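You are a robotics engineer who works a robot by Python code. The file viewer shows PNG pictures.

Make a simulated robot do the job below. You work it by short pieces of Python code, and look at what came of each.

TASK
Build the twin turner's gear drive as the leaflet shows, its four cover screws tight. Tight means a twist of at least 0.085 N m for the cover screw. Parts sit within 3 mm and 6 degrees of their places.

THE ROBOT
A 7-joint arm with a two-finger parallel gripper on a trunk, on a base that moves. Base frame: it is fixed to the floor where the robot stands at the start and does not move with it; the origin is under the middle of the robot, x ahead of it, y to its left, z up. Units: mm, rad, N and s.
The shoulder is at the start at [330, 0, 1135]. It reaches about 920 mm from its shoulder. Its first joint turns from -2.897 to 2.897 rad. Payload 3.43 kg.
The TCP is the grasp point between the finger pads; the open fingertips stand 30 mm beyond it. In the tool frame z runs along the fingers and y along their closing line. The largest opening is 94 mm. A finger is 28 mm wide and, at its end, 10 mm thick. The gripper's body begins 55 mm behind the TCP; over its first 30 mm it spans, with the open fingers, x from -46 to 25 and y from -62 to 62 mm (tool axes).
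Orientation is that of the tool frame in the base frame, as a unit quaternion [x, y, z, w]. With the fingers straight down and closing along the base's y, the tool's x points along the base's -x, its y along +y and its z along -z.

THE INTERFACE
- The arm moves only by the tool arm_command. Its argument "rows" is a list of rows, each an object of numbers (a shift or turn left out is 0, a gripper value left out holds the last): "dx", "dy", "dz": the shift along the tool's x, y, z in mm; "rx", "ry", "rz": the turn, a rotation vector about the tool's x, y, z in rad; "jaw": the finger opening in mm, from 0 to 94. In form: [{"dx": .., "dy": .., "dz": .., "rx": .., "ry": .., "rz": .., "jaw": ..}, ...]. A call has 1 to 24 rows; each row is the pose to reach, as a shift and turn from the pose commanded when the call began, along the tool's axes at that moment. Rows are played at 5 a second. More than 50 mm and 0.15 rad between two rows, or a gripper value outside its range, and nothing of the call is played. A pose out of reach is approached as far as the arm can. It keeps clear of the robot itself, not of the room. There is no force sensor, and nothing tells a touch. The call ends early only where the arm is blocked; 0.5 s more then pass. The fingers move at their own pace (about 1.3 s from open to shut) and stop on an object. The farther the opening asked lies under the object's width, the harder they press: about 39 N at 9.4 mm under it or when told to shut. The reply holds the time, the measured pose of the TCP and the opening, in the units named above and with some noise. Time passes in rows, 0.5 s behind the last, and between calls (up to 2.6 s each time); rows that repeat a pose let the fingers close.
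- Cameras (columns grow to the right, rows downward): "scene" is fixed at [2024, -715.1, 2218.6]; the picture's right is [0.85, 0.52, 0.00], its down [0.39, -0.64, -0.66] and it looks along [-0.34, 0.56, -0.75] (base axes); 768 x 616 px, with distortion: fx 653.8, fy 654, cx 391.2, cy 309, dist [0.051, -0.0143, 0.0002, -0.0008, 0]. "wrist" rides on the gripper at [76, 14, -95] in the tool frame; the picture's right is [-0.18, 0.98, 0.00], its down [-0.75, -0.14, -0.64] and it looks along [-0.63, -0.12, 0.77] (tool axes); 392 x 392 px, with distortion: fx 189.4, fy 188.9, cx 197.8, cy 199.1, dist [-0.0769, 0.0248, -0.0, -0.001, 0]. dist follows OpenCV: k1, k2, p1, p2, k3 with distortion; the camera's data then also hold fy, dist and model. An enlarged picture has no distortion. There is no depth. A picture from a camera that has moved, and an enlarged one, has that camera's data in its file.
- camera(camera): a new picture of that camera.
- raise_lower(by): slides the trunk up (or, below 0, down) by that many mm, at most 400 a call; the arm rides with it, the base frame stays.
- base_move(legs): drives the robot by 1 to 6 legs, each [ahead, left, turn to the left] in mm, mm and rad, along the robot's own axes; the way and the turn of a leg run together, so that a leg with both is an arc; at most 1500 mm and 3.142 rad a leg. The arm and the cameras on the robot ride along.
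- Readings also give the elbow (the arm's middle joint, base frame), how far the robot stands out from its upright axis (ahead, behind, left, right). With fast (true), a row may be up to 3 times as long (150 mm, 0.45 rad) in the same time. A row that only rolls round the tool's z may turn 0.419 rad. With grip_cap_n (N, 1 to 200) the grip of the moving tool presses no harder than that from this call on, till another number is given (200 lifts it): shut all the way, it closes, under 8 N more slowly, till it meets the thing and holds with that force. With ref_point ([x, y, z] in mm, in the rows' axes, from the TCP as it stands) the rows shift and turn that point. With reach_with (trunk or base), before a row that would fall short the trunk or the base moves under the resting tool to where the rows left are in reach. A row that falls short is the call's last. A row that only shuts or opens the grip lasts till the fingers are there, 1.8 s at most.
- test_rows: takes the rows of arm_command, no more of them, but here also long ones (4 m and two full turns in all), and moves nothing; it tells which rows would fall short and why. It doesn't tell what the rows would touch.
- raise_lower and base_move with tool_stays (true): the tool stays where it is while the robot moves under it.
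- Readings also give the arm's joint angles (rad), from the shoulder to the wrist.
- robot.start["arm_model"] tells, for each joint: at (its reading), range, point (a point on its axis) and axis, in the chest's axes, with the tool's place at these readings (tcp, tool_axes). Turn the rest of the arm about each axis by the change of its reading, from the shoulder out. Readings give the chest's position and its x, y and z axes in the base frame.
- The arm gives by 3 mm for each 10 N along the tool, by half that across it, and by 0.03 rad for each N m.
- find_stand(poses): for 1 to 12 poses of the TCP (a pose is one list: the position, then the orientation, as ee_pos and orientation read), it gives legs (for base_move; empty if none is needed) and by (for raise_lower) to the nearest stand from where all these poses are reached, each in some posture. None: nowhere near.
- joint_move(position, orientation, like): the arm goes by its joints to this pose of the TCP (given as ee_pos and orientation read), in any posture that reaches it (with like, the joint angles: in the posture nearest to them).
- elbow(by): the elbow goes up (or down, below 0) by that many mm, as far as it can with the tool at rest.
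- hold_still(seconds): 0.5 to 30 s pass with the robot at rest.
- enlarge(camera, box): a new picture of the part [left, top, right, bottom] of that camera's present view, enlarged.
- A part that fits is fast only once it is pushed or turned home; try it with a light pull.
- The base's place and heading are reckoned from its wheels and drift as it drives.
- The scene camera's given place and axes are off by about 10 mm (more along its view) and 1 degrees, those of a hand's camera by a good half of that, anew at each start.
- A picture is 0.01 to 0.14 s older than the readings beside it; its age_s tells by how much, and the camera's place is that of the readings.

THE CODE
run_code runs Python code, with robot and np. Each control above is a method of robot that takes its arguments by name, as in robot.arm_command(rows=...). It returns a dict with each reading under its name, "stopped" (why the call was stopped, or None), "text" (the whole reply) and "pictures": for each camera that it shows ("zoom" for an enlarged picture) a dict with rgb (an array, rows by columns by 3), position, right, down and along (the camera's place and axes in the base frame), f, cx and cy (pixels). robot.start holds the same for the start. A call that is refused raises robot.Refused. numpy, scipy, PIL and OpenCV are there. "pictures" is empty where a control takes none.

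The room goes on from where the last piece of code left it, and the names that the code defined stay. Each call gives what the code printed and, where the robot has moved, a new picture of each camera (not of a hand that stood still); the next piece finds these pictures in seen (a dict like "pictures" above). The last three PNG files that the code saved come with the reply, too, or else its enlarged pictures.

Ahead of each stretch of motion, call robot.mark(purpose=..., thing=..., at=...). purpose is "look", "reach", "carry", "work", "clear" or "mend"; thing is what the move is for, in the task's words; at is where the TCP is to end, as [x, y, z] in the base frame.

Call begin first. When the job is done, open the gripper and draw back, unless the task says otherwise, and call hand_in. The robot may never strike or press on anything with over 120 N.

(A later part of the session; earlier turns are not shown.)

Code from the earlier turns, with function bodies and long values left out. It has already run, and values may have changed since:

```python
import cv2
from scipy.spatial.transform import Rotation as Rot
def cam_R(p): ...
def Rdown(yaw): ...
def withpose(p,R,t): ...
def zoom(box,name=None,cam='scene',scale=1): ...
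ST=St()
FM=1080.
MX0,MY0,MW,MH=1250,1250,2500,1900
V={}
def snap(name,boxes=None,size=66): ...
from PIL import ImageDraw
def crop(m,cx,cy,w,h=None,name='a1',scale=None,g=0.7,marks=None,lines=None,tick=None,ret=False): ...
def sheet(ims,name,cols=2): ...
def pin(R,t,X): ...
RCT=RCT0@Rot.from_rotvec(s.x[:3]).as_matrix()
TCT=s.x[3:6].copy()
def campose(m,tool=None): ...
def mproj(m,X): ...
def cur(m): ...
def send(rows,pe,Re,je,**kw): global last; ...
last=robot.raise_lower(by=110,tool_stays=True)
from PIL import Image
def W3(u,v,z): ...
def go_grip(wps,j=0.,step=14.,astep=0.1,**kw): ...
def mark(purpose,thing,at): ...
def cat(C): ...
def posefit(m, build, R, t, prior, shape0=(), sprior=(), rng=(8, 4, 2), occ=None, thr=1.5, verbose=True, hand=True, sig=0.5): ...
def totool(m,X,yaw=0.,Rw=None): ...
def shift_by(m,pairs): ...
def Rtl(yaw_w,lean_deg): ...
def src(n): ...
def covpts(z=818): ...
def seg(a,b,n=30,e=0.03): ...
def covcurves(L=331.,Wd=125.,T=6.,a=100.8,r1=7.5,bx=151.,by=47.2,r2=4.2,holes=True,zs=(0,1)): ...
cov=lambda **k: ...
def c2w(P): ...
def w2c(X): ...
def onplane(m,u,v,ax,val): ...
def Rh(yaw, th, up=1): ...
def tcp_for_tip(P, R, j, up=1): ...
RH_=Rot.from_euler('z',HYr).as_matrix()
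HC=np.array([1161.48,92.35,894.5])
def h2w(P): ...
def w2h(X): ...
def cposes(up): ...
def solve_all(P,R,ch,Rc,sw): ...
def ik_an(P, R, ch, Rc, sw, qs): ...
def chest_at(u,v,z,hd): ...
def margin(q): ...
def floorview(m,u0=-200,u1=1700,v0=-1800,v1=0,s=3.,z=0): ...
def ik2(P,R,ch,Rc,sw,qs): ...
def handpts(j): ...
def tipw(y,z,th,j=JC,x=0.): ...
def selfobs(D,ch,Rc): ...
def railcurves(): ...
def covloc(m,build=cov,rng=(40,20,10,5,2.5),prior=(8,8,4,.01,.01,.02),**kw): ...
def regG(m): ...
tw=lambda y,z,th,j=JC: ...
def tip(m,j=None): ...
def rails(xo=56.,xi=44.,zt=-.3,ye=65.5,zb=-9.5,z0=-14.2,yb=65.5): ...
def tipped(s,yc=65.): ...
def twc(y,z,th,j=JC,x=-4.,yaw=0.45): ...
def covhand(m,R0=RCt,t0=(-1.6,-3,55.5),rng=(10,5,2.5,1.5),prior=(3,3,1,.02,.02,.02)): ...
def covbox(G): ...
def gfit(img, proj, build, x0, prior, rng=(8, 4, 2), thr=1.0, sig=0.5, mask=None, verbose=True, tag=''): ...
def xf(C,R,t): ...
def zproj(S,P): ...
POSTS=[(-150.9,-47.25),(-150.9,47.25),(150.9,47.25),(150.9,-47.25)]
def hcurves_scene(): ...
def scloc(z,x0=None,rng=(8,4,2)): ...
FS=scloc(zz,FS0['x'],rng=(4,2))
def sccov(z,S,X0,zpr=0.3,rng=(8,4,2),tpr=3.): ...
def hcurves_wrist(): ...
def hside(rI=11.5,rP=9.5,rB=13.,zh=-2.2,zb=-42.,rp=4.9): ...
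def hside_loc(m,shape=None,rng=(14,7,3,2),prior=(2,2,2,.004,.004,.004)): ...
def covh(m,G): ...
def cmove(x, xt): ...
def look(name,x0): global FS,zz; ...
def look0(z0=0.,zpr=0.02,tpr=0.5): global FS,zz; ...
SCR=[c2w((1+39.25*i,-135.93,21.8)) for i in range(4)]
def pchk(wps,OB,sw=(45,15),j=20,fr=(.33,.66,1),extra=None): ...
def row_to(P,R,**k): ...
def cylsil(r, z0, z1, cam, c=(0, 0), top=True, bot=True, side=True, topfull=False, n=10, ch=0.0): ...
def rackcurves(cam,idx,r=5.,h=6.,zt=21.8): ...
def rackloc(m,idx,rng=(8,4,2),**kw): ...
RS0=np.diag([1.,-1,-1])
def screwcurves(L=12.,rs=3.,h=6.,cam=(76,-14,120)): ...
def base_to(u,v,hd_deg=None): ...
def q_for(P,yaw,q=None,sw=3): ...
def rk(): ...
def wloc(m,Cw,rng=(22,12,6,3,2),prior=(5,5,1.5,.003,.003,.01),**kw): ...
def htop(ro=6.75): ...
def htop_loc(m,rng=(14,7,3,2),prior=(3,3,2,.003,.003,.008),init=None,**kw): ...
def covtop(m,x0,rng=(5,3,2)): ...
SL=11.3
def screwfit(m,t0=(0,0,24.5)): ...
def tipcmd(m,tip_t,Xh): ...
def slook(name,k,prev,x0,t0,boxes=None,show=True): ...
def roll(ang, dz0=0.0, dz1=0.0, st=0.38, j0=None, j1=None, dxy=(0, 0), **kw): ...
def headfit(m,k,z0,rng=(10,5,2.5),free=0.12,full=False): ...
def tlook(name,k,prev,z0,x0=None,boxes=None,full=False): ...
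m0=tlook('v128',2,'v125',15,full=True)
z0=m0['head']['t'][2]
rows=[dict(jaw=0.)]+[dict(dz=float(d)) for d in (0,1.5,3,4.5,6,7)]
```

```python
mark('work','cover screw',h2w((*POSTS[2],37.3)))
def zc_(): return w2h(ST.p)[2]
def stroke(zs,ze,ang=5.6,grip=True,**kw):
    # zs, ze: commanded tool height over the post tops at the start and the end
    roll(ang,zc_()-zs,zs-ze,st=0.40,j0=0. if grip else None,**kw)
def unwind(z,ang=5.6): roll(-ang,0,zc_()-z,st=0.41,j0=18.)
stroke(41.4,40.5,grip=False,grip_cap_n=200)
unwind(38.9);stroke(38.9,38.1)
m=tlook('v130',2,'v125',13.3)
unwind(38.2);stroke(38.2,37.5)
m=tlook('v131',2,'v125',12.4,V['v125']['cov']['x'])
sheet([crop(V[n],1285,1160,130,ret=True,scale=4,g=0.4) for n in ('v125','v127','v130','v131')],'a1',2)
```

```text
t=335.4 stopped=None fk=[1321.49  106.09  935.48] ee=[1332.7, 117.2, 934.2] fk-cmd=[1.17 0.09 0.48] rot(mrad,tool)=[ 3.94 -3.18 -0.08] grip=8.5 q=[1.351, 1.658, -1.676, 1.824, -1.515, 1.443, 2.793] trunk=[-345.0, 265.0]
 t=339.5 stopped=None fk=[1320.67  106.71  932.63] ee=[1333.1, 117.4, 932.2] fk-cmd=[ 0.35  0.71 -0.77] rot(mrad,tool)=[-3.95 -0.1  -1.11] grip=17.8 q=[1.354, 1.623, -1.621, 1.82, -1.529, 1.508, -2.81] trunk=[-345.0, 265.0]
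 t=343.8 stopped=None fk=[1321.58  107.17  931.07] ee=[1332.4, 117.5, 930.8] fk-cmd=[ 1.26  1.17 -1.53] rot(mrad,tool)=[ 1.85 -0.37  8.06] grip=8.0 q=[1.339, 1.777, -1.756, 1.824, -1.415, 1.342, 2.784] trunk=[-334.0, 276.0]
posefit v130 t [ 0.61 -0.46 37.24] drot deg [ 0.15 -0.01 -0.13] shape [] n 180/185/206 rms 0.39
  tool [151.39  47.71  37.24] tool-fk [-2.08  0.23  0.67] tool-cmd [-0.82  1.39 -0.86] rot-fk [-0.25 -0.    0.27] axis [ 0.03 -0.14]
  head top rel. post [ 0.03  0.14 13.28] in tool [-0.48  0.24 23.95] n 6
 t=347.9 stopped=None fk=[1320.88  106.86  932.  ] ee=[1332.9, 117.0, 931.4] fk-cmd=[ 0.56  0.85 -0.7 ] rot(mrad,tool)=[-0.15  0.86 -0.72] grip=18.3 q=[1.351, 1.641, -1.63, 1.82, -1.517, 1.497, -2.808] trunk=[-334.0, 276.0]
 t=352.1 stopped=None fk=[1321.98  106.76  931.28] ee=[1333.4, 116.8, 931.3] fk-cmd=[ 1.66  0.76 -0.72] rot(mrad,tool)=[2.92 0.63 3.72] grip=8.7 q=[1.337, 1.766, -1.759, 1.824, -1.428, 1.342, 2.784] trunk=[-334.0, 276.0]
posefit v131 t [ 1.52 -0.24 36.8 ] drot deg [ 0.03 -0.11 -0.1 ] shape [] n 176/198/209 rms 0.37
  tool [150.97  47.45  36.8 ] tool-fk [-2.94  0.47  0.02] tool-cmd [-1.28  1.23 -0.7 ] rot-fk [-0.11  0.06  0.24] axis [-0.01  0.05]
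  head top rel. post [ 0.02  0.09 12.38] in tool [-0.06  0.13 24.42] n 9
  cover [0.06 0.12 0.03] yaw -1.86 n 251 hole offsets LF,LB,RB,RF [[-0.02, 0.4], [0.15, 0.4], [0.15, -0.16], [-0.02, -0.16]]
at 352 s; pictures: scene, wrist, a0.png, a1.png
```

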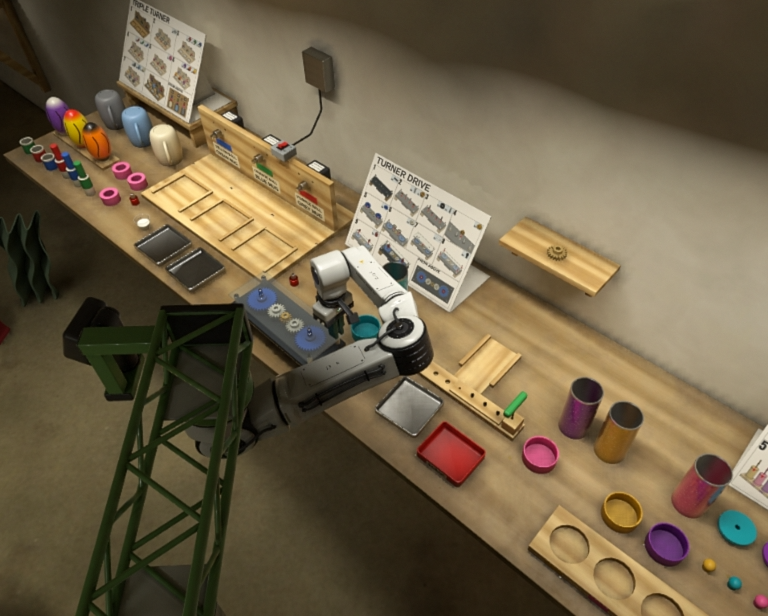

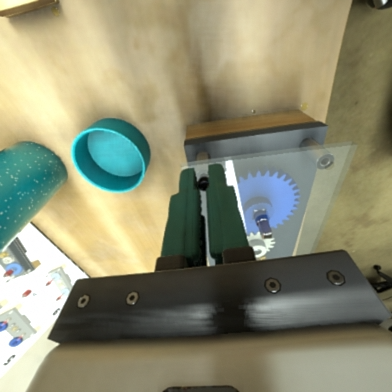

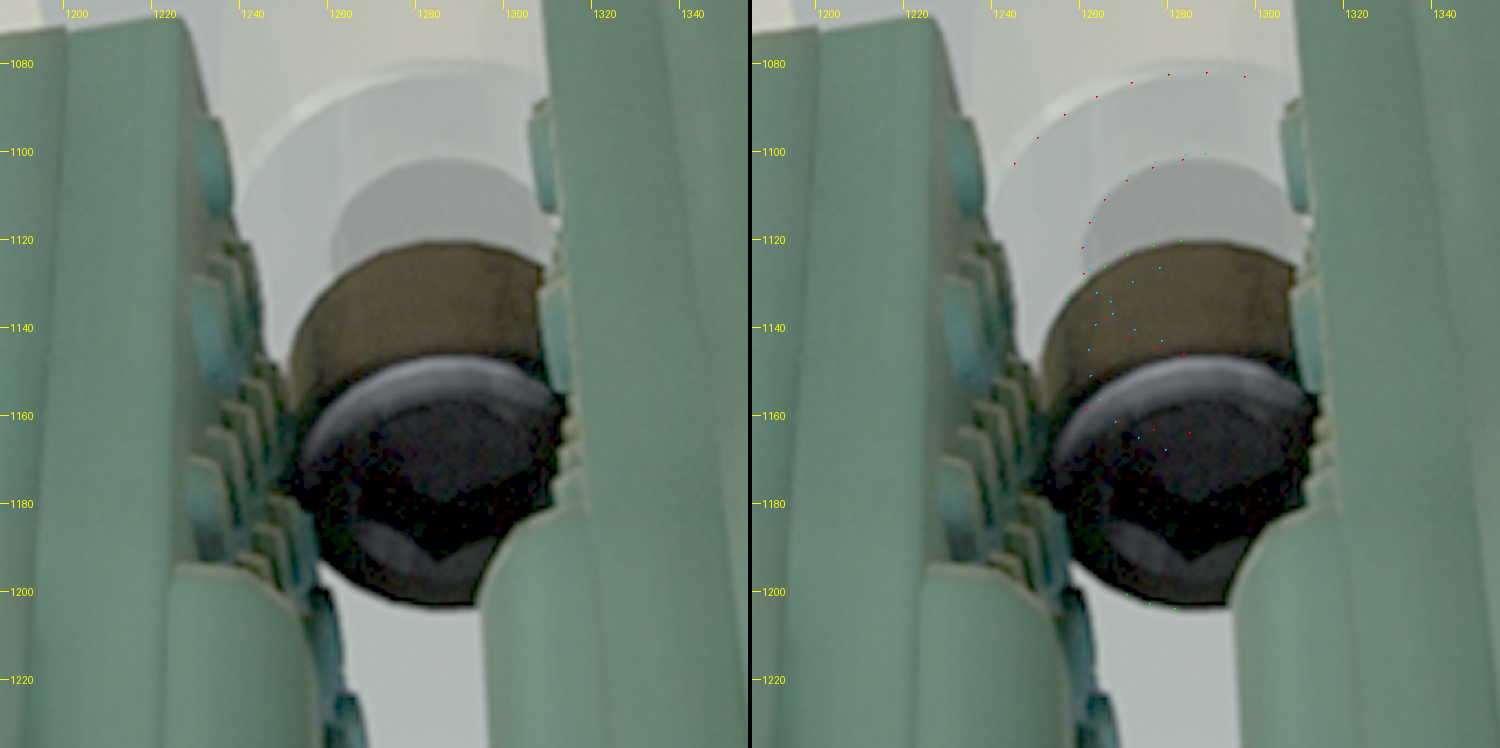

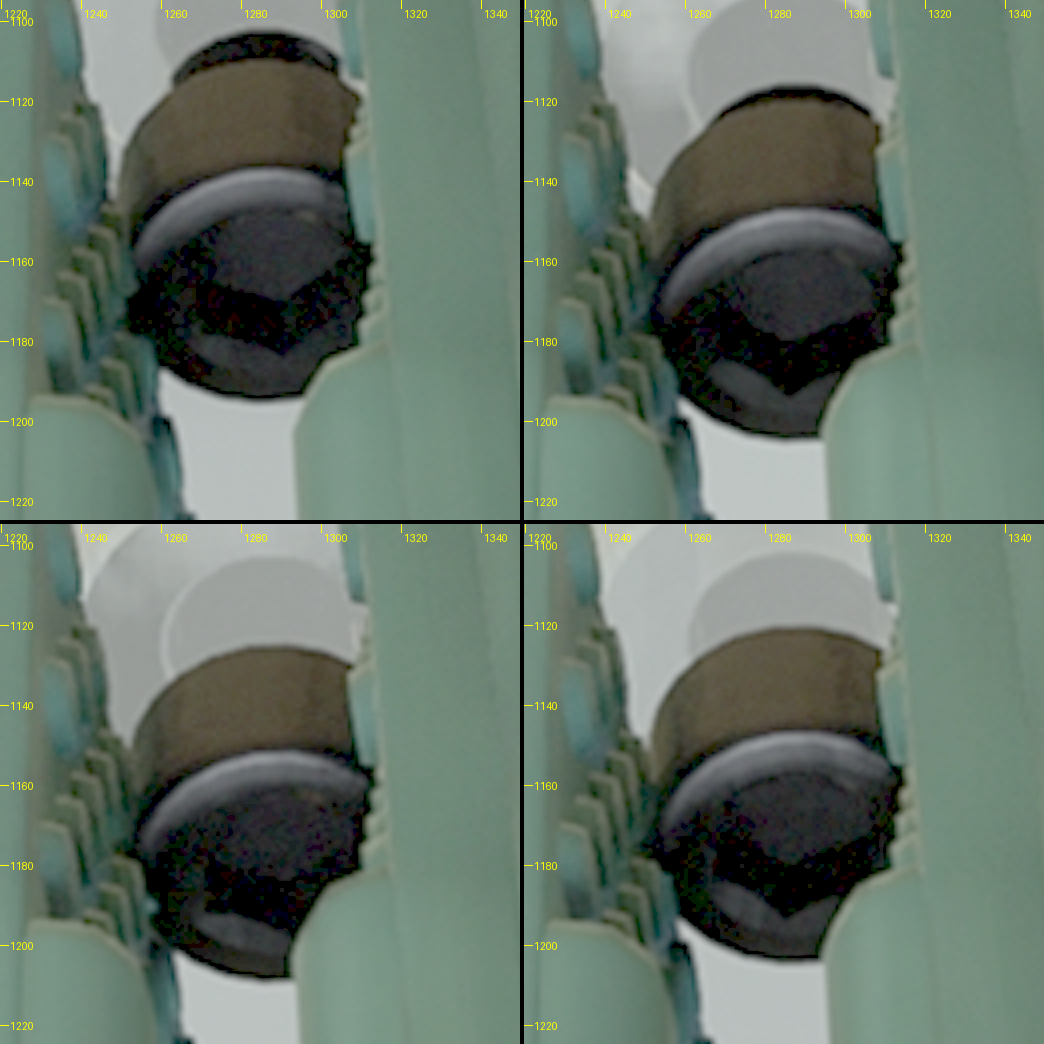

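```python
unwind(37.9);stroke(37.9,37.7,5.08)
m=tlook('v132',2,'v125',12.0)
stroke(37.7,37.7,0.52,grip=False)
m=tlook('v133',2,'v125',12.0,V['v125']['cov']['x'])
sheet([crop(V[n],1285,1160,130,ret=True,scale=4,g=0.4) for n in ('v131','v132','v133')],'a1',3)
```

```text
t=356.3 stopped=None fk=[1319.81  106.28  931.76] ee=[1332.0, 115.2, 932.2] fk-cmd=[-0.5   0.27 -0.64] rot(mrad,tool)=[-3.73 -1.53 -2.54] grip=17.9 q=[1.354, 1.63, -1.625, 1.822, -1.524, 1.501, -2.81] trunk=[-334.0, 276.0]
 t=360.8 stopped=None fk=[1318.8   107.26  931.46] ee=[1331.0, 116.6, 930.6] fk-cmd=[-1.52  1.25 -0.74] rot(mrad,tool)=[ 5.12 -1.87  0.26] grip=8.0 q=[1.34, 1.738, -1.731, 1.826, -1.449, 1.37, 2.269] trunk=[-334.0, 276.0]
posefit v132 t [ 0.34 -0.89 36.62] drot deg [-0.03 -0.03  0.08] shape [] n 197/213/244 rms 0.32
  tool [149.58  46.58  36.62] tool-fk [-1.31 -0.58 -0.34] tool-cmd [-2.83  0.67 -1.08] rot-fk [-0.07 -0.02  0.06] axis [-0.21  0.13]
  head top rel. post [-0.02  0.05 11.64] in tool [ 1.53  0.18 24.98] n 7
 t=362.0 stopped=None fk=[1321.22  107.98  931.74] ee=[1332.1, 118.7, 929.9] fk-cmd=[ 0.9   1.97 -0.46] rot(mrad,tool)=[-4.47 -2.45 -0.56] grip=8.7 q=[1.339, 1.763, -1.756, 1.819, -1.421, 1.346, 2.772] trunk=[-334.0, 276.0]
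posefit v133 t [ 0.72 -1.24 36.7 ] drot deg [ 0.13 -0.01 -0.16] shape [] n 179/188/210 rms 0.39
  tool [150.86  47.85  36.71] tool-fk [-2.22 -0.33 -0.53] tool-cmd [-1.31  1.64 -0.99] rot-fk [-0.23 -0.01  0.3 ] axis [-0.07 -0.48]
  head top rel. post [ 0.03  0.17 11.94] in tool [ 0.09  0.22 24.77] n 9
  cover [0.01 0.2  0.05] yaw -1.82 n 254 hole offsets LF,LB,RB,RF [[-0.08, 0.48], [0.1, 0.48], [0.1, -0.07], [-0.08, -0.07]]
at 362 s; pictures: scene, wrist, a0.png, a1.png
```

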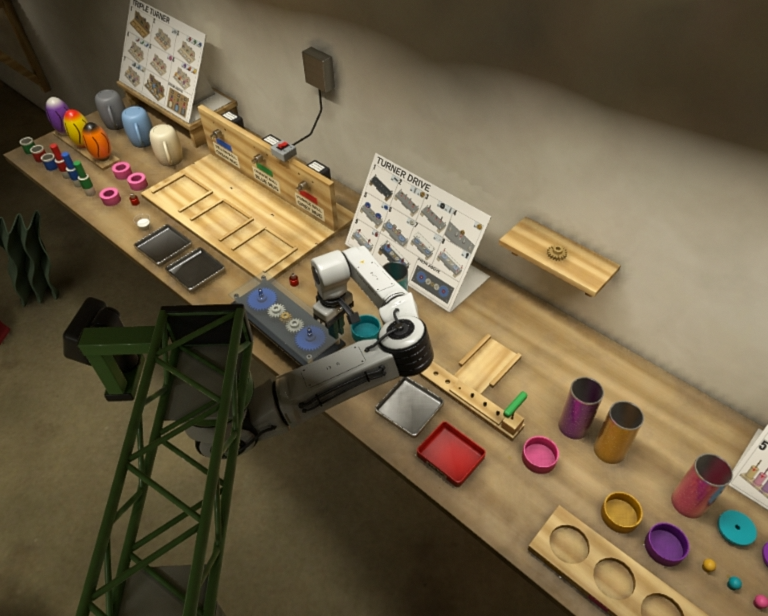

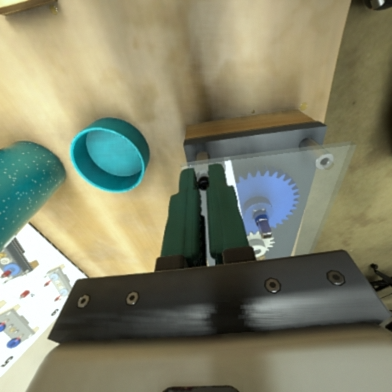

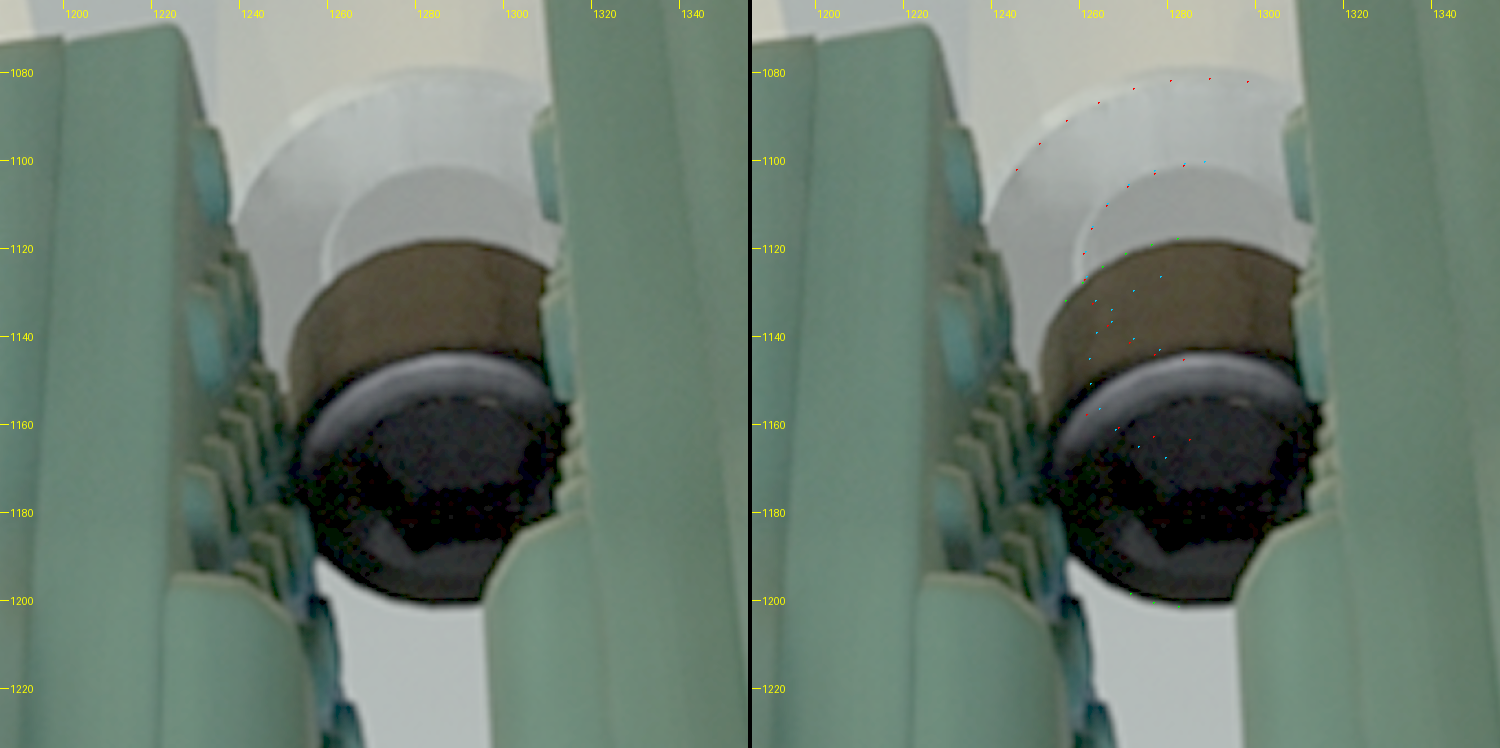

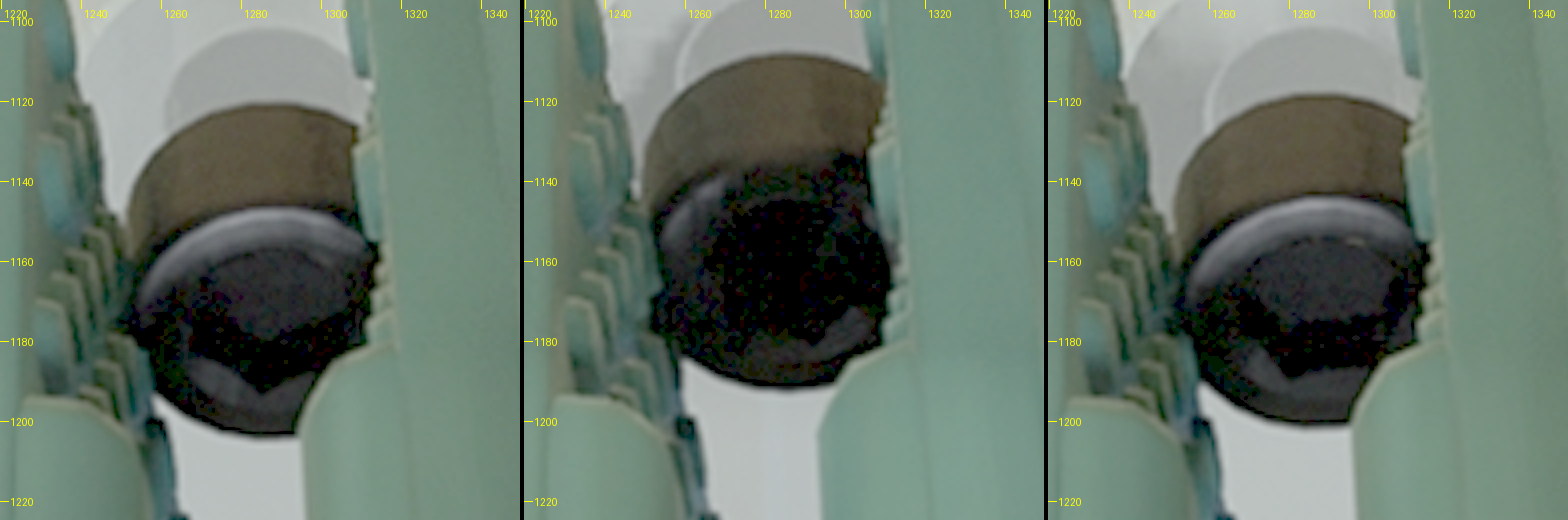

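```python
def avgsnap(n=10,box=(171,151,237,217)):
    A=[zoom(box,None,'wrist') for _ in range(n)];p=A[0];a=np.mean([q['rgb'].astype(np.float32) for q in A],0);s=FM/p['f']
    M=np.array([[s,0,MX0-s*p['cx']],[0,s,MY0-s*p['cy']]]);return cv2.warpAffine(a,M,(MW,MH),flags=cv2.INTER_CUBIC)
def dark(a,c,w=100,sc_=5,top=14,sig=0.7):
    x0,y0=int(c[0]-w/2),int(c[1]-w/2);b=a[y0:y0+w,x0:x0+w].astype(np.float32).mean(-1);b=cv2.GaussianBlur(b,(0,0),sig)
    b=cv2.resize(b,None,fx=sc_,fy=sc_,interpolation=cv2.INTER_CUBIC);im=Image.fromarray((255*np.clip(b/top,0,1)**0.6).astype(np.uint8)).convert('RGB');d=ImageDraw.Draw(im)
    X=(c[0]-x0+.5)*sc_;d.line([(X,0),(X,25)],fill=(255,0,0));d.line([(X,w*sc_-40),(X,w*sc_)],fill=(255,0,0));return im
def headc(m): return pin(RCT,TCT,m['head']['t'])[0]
A133=avgsnap()
sheet([dark(V[n]['rgb'],headc(V[n]),sig=1.1) for n in ('v131','v132','v133')]+[dark(A133,headc(V['v133']))],'a0',2)
```

```text
at 362 s; pictures: a0.png
```

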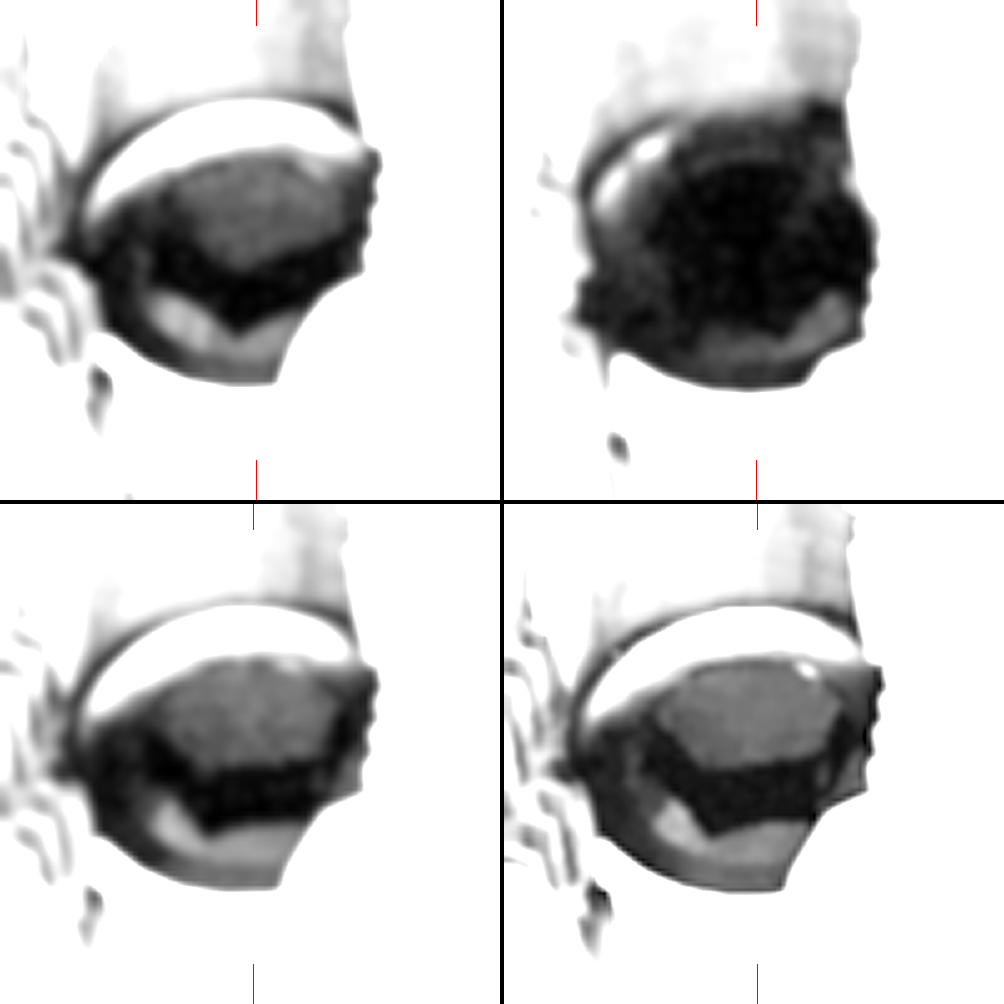

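```python
def yaw_now(): return np.degrees(np.arctan2(-ST.R[1,0],-ST.R[0,0]))
def path_yaw(pts,y0,y1,step=46,astep=0.147,nmax=24,first=None):
    # rows along the polyline pts [(P,step)], the yaw running evenly from y0 to y1 (deg), tool upright
    P=[ST.p]+[np.array(p[0],float) for p in pts];c=np.r_[0,np.cumsum([np.linalg.norm(P[i+1]-P[i])/(pts[i][1] or step) for i in range(len(pts))])]
    n=int(max(np.ceil(c[-1]),np.ceil(abs(np.radians(y1-y0))/astep)));rows=[]
    for i in range(1,n+1):
        s=c[-1]*i/n;p=np.array([np.interp(s,c,[q[k] for q in P]) for k in range(3)]);rows.append(row_to(p,Rdown(np.radians(y0+(y1-y0)*i/n))))
    rows=(first or [])+rows;assert len(rows)<=nmax,len(rows)
    return rows,P[-1],Rdown(np.radians(y1))
def run(rows,P,R,j=None,**kw):
    t=robot.test_rows(rows=rows)['text']
    if 'every row is in reach' not in t: raise RuntimeError(t)
    return send(rows,P,R,ST.jaw if j is None else j,**kw)
y0=yaw_now();y0=y0-360 if y0>0 else y0;print(y0)
mark('reach','cover screw',SCR[1]+[0,0,25])
H_=SCR[1]+[0,0,46]
rows,P,R=path_yaw([(ST.p+[0,0,22],11),(ST.p+[45,5,35],30),(H_+[-60,0,55],None),(H_+[0,0,14],30),(H_,10)],y0,-9.6,first=[dict(jaw=20.)])
print(len(rows));run(rows,P,R,20.)
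m=snap('v134');m['tool']=(m['fk'][0]+[-1,0,0],m['fk'][1])
crop(m,1285,1100,900,900,'a0',scale=1,lines=[mproj(m,c2w(cat(rackcurves(w2c(campose(m)[1]),(1,2,3)))[0]))])
```

```text
-189.98463065036722
23
Traceback (most recent call last):
  File "code291", line 18, in <module>
    print(len(rows));run(rows,P,R,20.)
                     ~~~^^^^^^^^^^^^^^
  File "code291", line 12, in run
    if 'every row is in reach' not in t: raise RuntimeError(t)
                                         ^^^^^^^^^^^^^^^^^^^^^
RuntimeError: would fall short: row 23 (row 23: joint 3, 7 at its end (1 is at the shoulder); short by 2.0 mm and 1.623 rad; another posture of the arm reaches the last pose; with reach_with the robot looks for a place from which the rows are in reach)
at 362 s; pictures: scene, wrist
```

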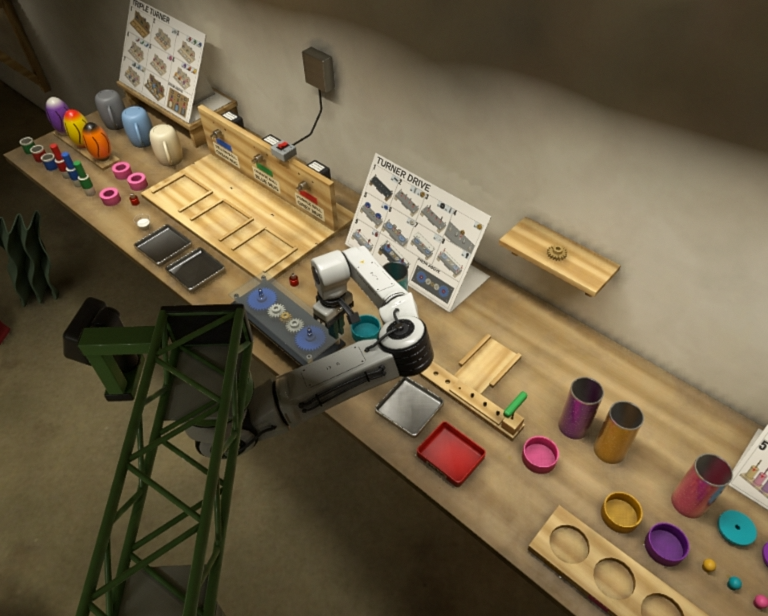

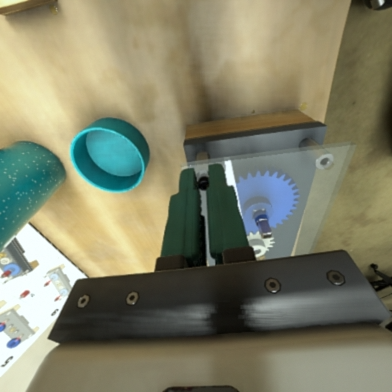

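```python
def path_yaw(pts,y0,y1,step=46,astep=0.147,nmax=24,first=None):
    P=[ST.p]+[np.array(p[0],float) for p in pts];c=np.r_[0,np.cumsum([np.linalg.norm(P[i+1]-P[i])/(pts[i][1] or step) for i in range(len(pts))])]
    n=int(max(np.ceil(c[-1]),np.ceil(abs(np.radians(y1-y0))/astep)));rows=[]
    for i in range(1,n+1):
        s=c[-1]*i/n;p=np.array([np.interp(s,c,[q[k] for q in P]) for k in range(3)]);d=ST.R.T@(p-ST.p)
        rows.append(dict(dx=float(d[0]),dy=float(d[1]),dz=float(d[2]),rz=float(-np.radians(y1-y0)*i/n)))
    rows=(first or [])+rows;assert len(rows)<=nmax,len(rows)
    return rows,P[-1],ST.R@Rot.from_euler('z',-np.radians(y1-y0)).as_matrix()
print(ST.R[:,2])
rows,P,R=path_yaw([(ST.p+[0,0,22],11),(ST.p+[45,5,35],30),(H_+[-60,0,55],None),(H_+[0,0,14],30),(H_,10)],y0,-9.6,first=[dict(jaw=20.)])
print(len(rows));run(rows,P,R,20.)
m=snap('v134');m['tool']=(m['fk'][0]+[-1,0,0],m['fk'][1])
crop(m,1285,1100,900,900,'a0',scale=1,lines=[mproj(m,c2w(cat(rackcurves(w2c(campose(m)[1]),(1,2,3)))[0]))])
```

```text
[ 0.  0. -1.]
23
 t=367.5 stopped=None fk=[1687.72  167.58  881.2 ] ee=[1702.8, 166.2, 881.0] fk-cmd=[-0.77  1.65 -0.9 ] rot(mrad,tool)=[ 3.42 -0.02 -4.7 ] grip=20.0 q=[1.785, 1.553, -1.705, 1.22, -1.541, 1.442, -1.391] trunk=[-334.0, 276.0]
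at 368 s; pictures: scene, wrist, a0.png
```

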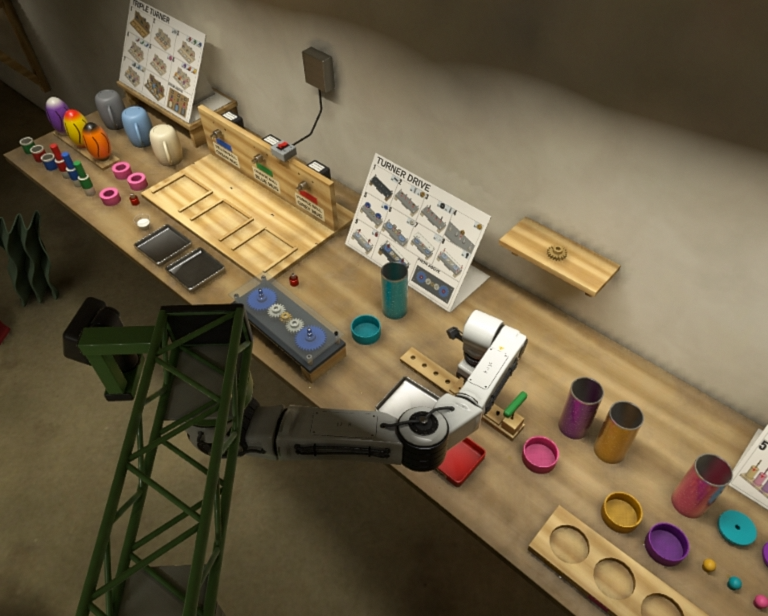

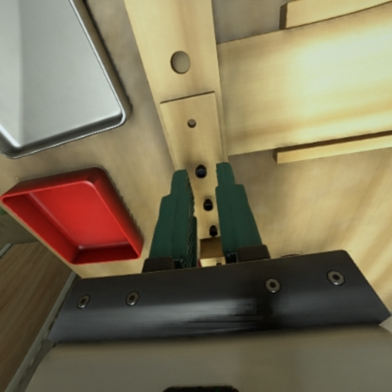

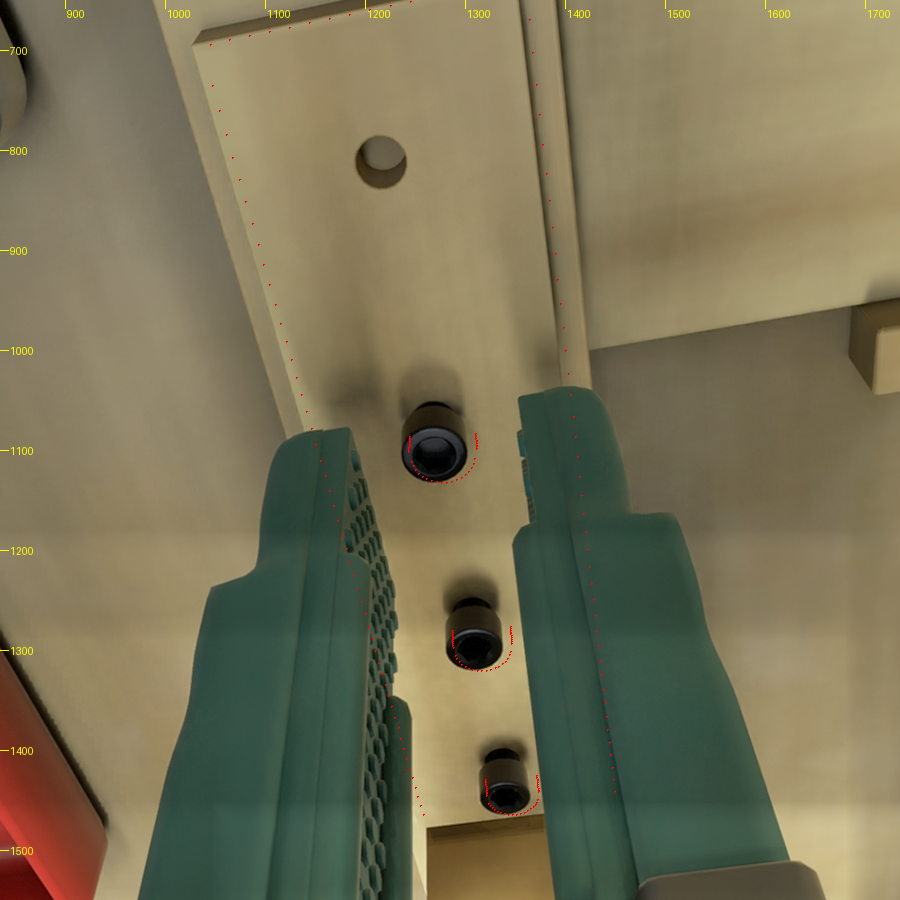

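```python
def screwtop(m,i):
    R,t=totool(m,SCR[i],0);cam=R.T@(TCT-t)
    return posefit(m,lambda:cylsil(5.03,-5.4,0,cam,ch=.5,topfull=True),R,t,(1,1,.05,.005,.005,.001),rng=(5,3,2),thr=.5)
F=rackloc(m,(1,2,3),rng=(14,7,3,2));F1=screwtop(m,1)
crop(m,1285,1100,700,900,'a0',scale=1,lines=[F['uv'],F1['uv']])
```

```text
posefit v134 t [ 37.84 133.85  66.35] drot deg [-0.02  0.13 -0.15] shape [] n 129/137/162 rms 0.39
  tool [510.5 164.1 881.1] tool-fk [-0.55  1.12 -0.06] tool-cmd [-1.32  2.77 -0.96] rot-fk [ 0.   -0.13  0.15]
posefit v134 t [-1.55 -2.41 45.05] drot deg [ 0.04 -0.06  0.  ] shape [] n 43/50/74 rms 0.56
at 368 s; pictures: a0.png
```

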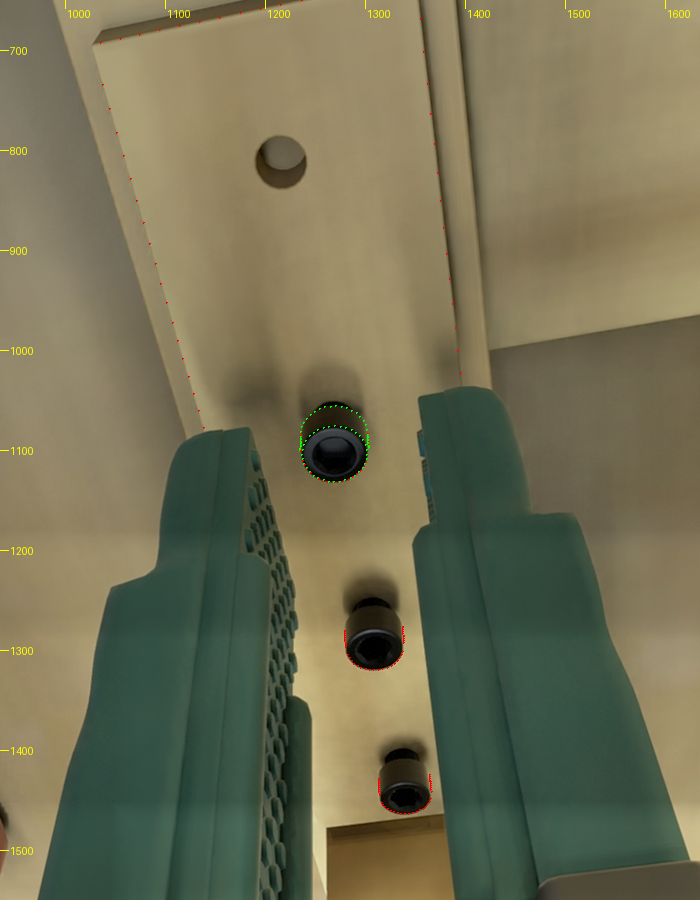

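```python
def pick(i,F1,name,prev):
    P=ST.p+ST.R@[F1['t'][0],F1['t'][1],F1['t'][2]-24.2]
    go_grip([(P+[0,0,7],None,None,8),(P,None,None,5)],0.,7);assert 7<last['grip_width']<11.5
    m=snap(name);pv=V[prev];m['tool']=(m['fk'][0]+pv['tool'][0]-pv['fk'][0],pv['tool'][1]@pv['fk'][1].T@m['fk'][1])
    F=rackloc(m,tuple(range(i+1,4)),rng=(8,4,2));R,t=totool(m,SCR[i],0);cam=R.T@(TCT-t)
    H=posefit(m,lambda:cylsil(5.,-5.7,0,cam,ch=.5,side=False),R,t,(1,1,.02,1e-3,1e-3,1e-4),rng=(5,3,2),thr=.5)
    print('expected in tool',t.round(2));crop(m,1285,1150,200,name='a0',g=0.45,lines=[H['uv']]);return H
H2=pick(1,F1,'v135','v134')
```

```text
t=369.6 stopped=None fk=[1689.38  164.92  860.91] ee=[1703.9, 163.1, 860.8] fk-cmd=[-0.23  1.62 -0.35] rot(mrad,tool)=[ 3.19  1.54 -0.91] grip=9.0 q=[1.789, 1.525, -1.723, 1.215, -1.559, 1.415, -1.393] trunk=[-334.0, 276.0]
posefit v135 t [ 40.76 136.23  46.08] drot deg [-0.04  0.02 -0.03] shape [] n 47/47/47 rms 0.20
  tool [513.1 161.5 860.7] tool-fk [-0.07  0.78 -0.19] tool-cmd [-0.3   2.41 -0.54] rot-fk [ 0.03 -0.16  0.18]
posefit v135 t [ 0.89  0.05 24.62] drot deg [-0. -0. -0.] shape [] n 9/9/10 rms 0.08
expected in tool [ 0.87  0.14 24.62]
at 370 s; pictures: scene, wrist, a0.png
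```

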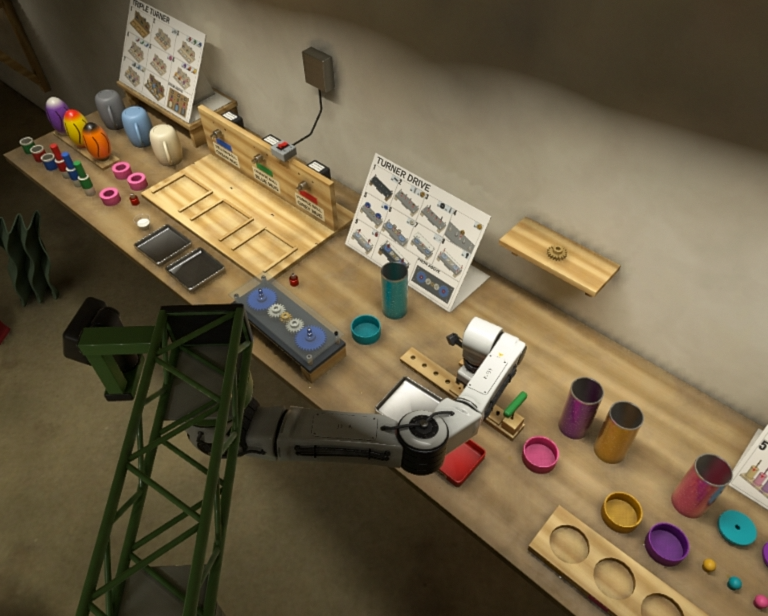

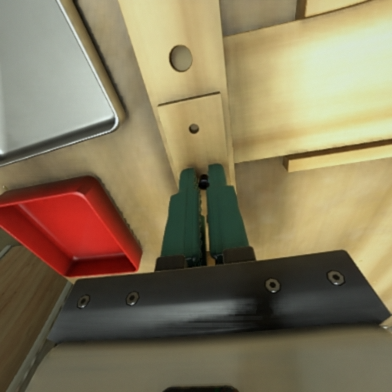

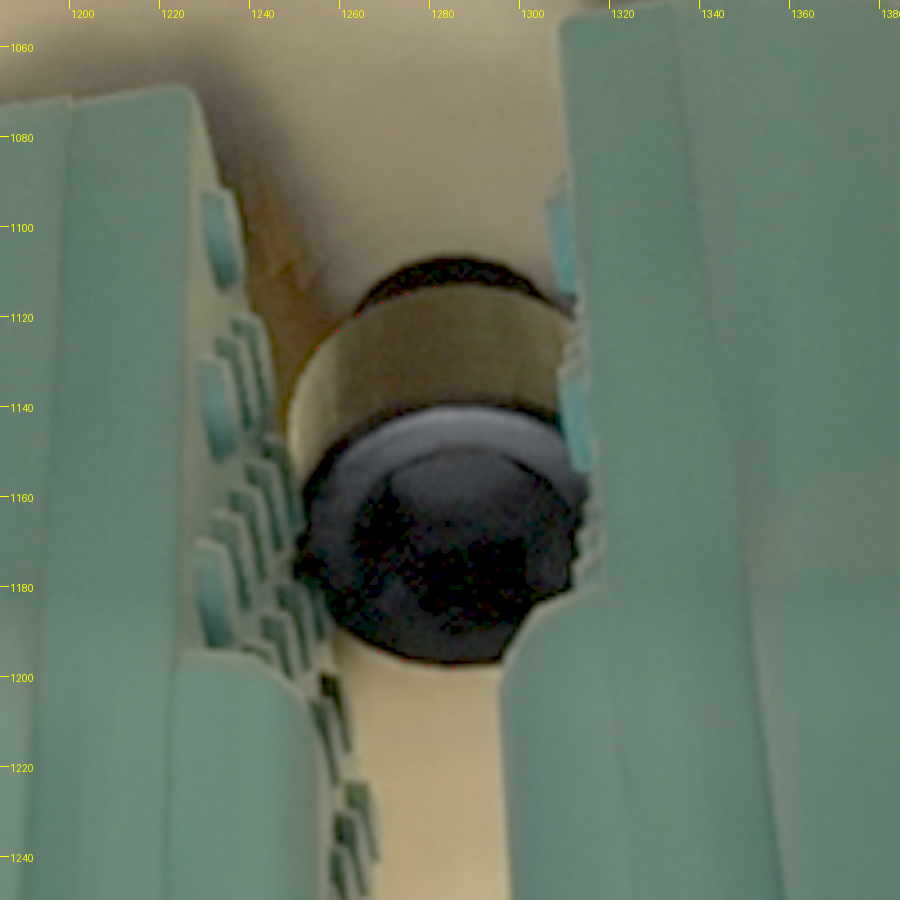

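```python
YAW0={0:149.,1:132.5,2:131.,3:146.5}
def hover_pt(k,tipt,h=5.,off=(0,0)):
    R=Rdown(np.radians(YAW0[k]));return h2w((POSTS[k][0]+off[0],POSTS[k][1]+off[1],6+h))-R@tipt
tipt=H2['t']+[0,0,17.3];Ph=hover_pt(0,tipt,5,(0,.4))-[-0.8,0.8,0]
mark('carry','cover screw',h2w((*POSTS[0],41)))
pts=[(ST.p+[0,0,20],10),(W3(440,140,940),None),(W3(230,60,985),None),(Ph+[45,-8,36],None),(Ph+[0,0,14],30),(Ph,10)]
rows,P,R=path_yaw(pts,yaw_now(),YAW0[0],step=48);print(len(rows));run(rows,P,R)
assert 7<last['grip_width']<11.5
def screwfit(m,t0):
    F=posefit(m,lambda:screwcurves(SL,2.85,6.1),RS0,np.array(t0,float),(1,.5,.1,.01,.02,.001),rng=(6,4,2),thr=.5)
    F['tip']=F['t']+F['R']@[0,0,-6.1-SL];print('  screw tip in tool',F['tip'].round(2));return F
m,Gc,Fs=slook('v136',0,'v125',V['v125']['cov']['x'],H2['t'])
```

```text
20
 t=374.1 stopped=None fk=[1006.73   78.44  946.8 ] ee=[1016.7, 97.3, 946.3] fk-cmd=[ 2.54  0.7  -0.61] rot(mrad,tool)=[2.32 3.06 5.1 ] grip=8.9 q=[0.534, 1.632, -1.62, 1.333, -1.501, 1.541, -2.787] trunk=[-334.0, 276.0]
posefit v136 t [-0.69  0.58 53.35] drot deg [ 0.06 -0.06 -0.25] shape [] n 54/87/231 rms 0.62
  tool [-149.27  -45.33   53.35] tool-fk [-0.7   0.74  1.05] tool-cmd [1.84 1.45 0.44] rot-fk [-0.14  0.02  0.39] axis [ 0.22 -0.08]
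  cover [-0.21  0.37  0.  ] yaw 3.18 n 151 hole offsets LF,LB,RB,RF [[-0.06, -0.11], [-0.36, -0.11], [-0.36, 0.85], [-0.06, 0.85]]
posefit v136 t [ 0.87  0.18 24.62] drot deg [0.64 0.57 0.  ] shape [] n 32/32/33 rms 0.35
  screw tip in tool [ 0.7  -0.01 42.02]
  tip rel. post [ 2.45  1.65 11.34]
at 374 s; pictures: scene, wrist, a0.png
```

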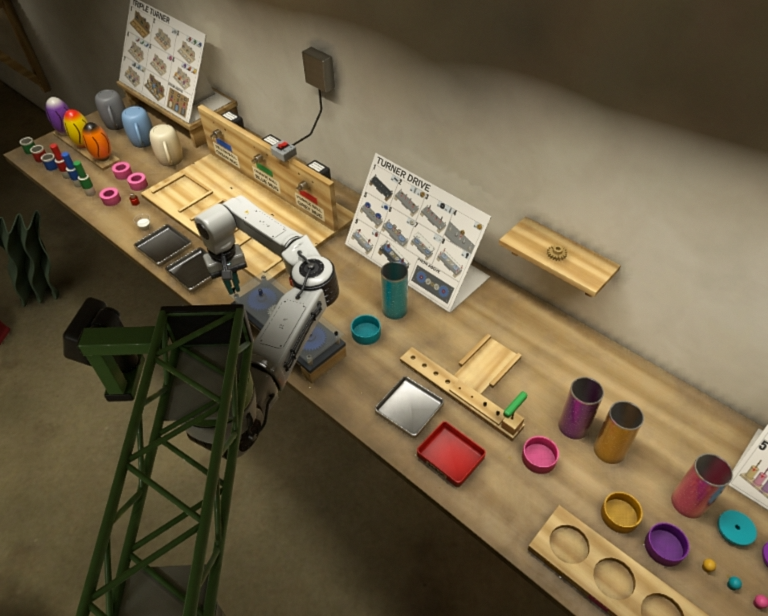

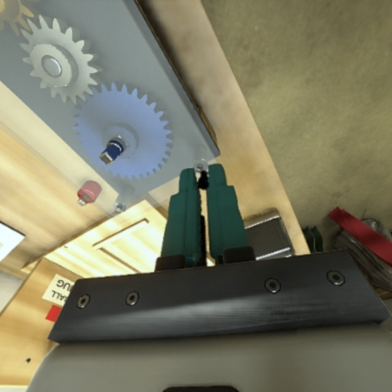

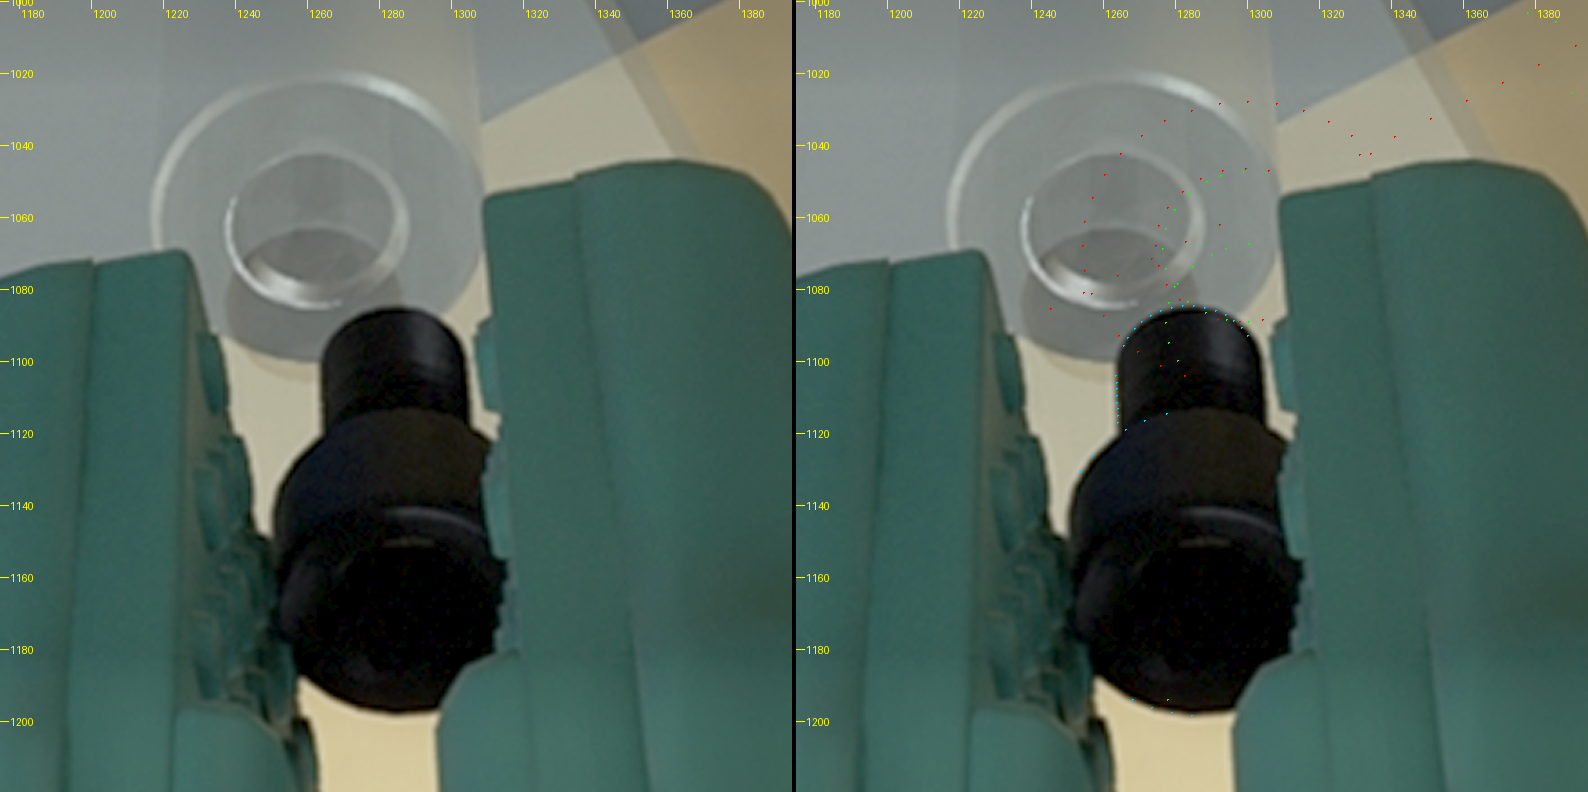

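```python
shift_by(m,[((1262.5,1063),h2w((*POSTS[0],0)))])
F=htop_loc(m,rng=(20,10,5,2.5),prior=(3,3,1.5,.003,.003,.02));Gc=covtop(m,V['v125']['cov']['x']);p,R=cur(m);print('  tip rel. post',(w2h(p+R@Fs['tip'])-[*POSTS[0],0]).round(2))
sheet([crop(m,1275,1100,220,ret=True,scale=3.6,g=0.6,lines=[F['uv'],Gc['uv'],Fs['uv']]),crop(m,900,750,1400,ret=True,scale=792/1400,g=0.6,lines=[F['uv'],Gc['uv']])],'a0',2)
zz=zoom([225,258,353,378],'a1')
P=zproj(withpose(zz,cam_R(FS['S']),FS['S']['position']),cat(xf(hcurves_scene(),RH_,HC))[0]);crop(zz,384,307,768,614,'a1',scale=1.5,lines=[P],g=0.8)
```

```text
shift [-5.49 -2.5   0.  ]
posefit v136 t [-0.16  0.06 52.  ] drot deg [-0.14 -0.02 -0.23] shape [] n 201/225/246 rms 0.43
  tool [-153.29  -49.69   52.  ] tool-fk [-5.54 -2.68 -0.31] tool-cmd [-2.99 -1.98 -0.92] rot-fk [ 0.14 -0.01  0.23] axis [0.19 0.21]
  cover [0.1  0.04 0.05] yaw -1.06 n 289 hole offsets LF,LB,RB,RF [[0.05, 0.2], [0.15, 0.2], [0.15, -0.12], [0.05, -0.12]]
  tip rel. post [-1.58 -2.5   9.98]
at 374 s; pictures: a0.png, a1.png
```

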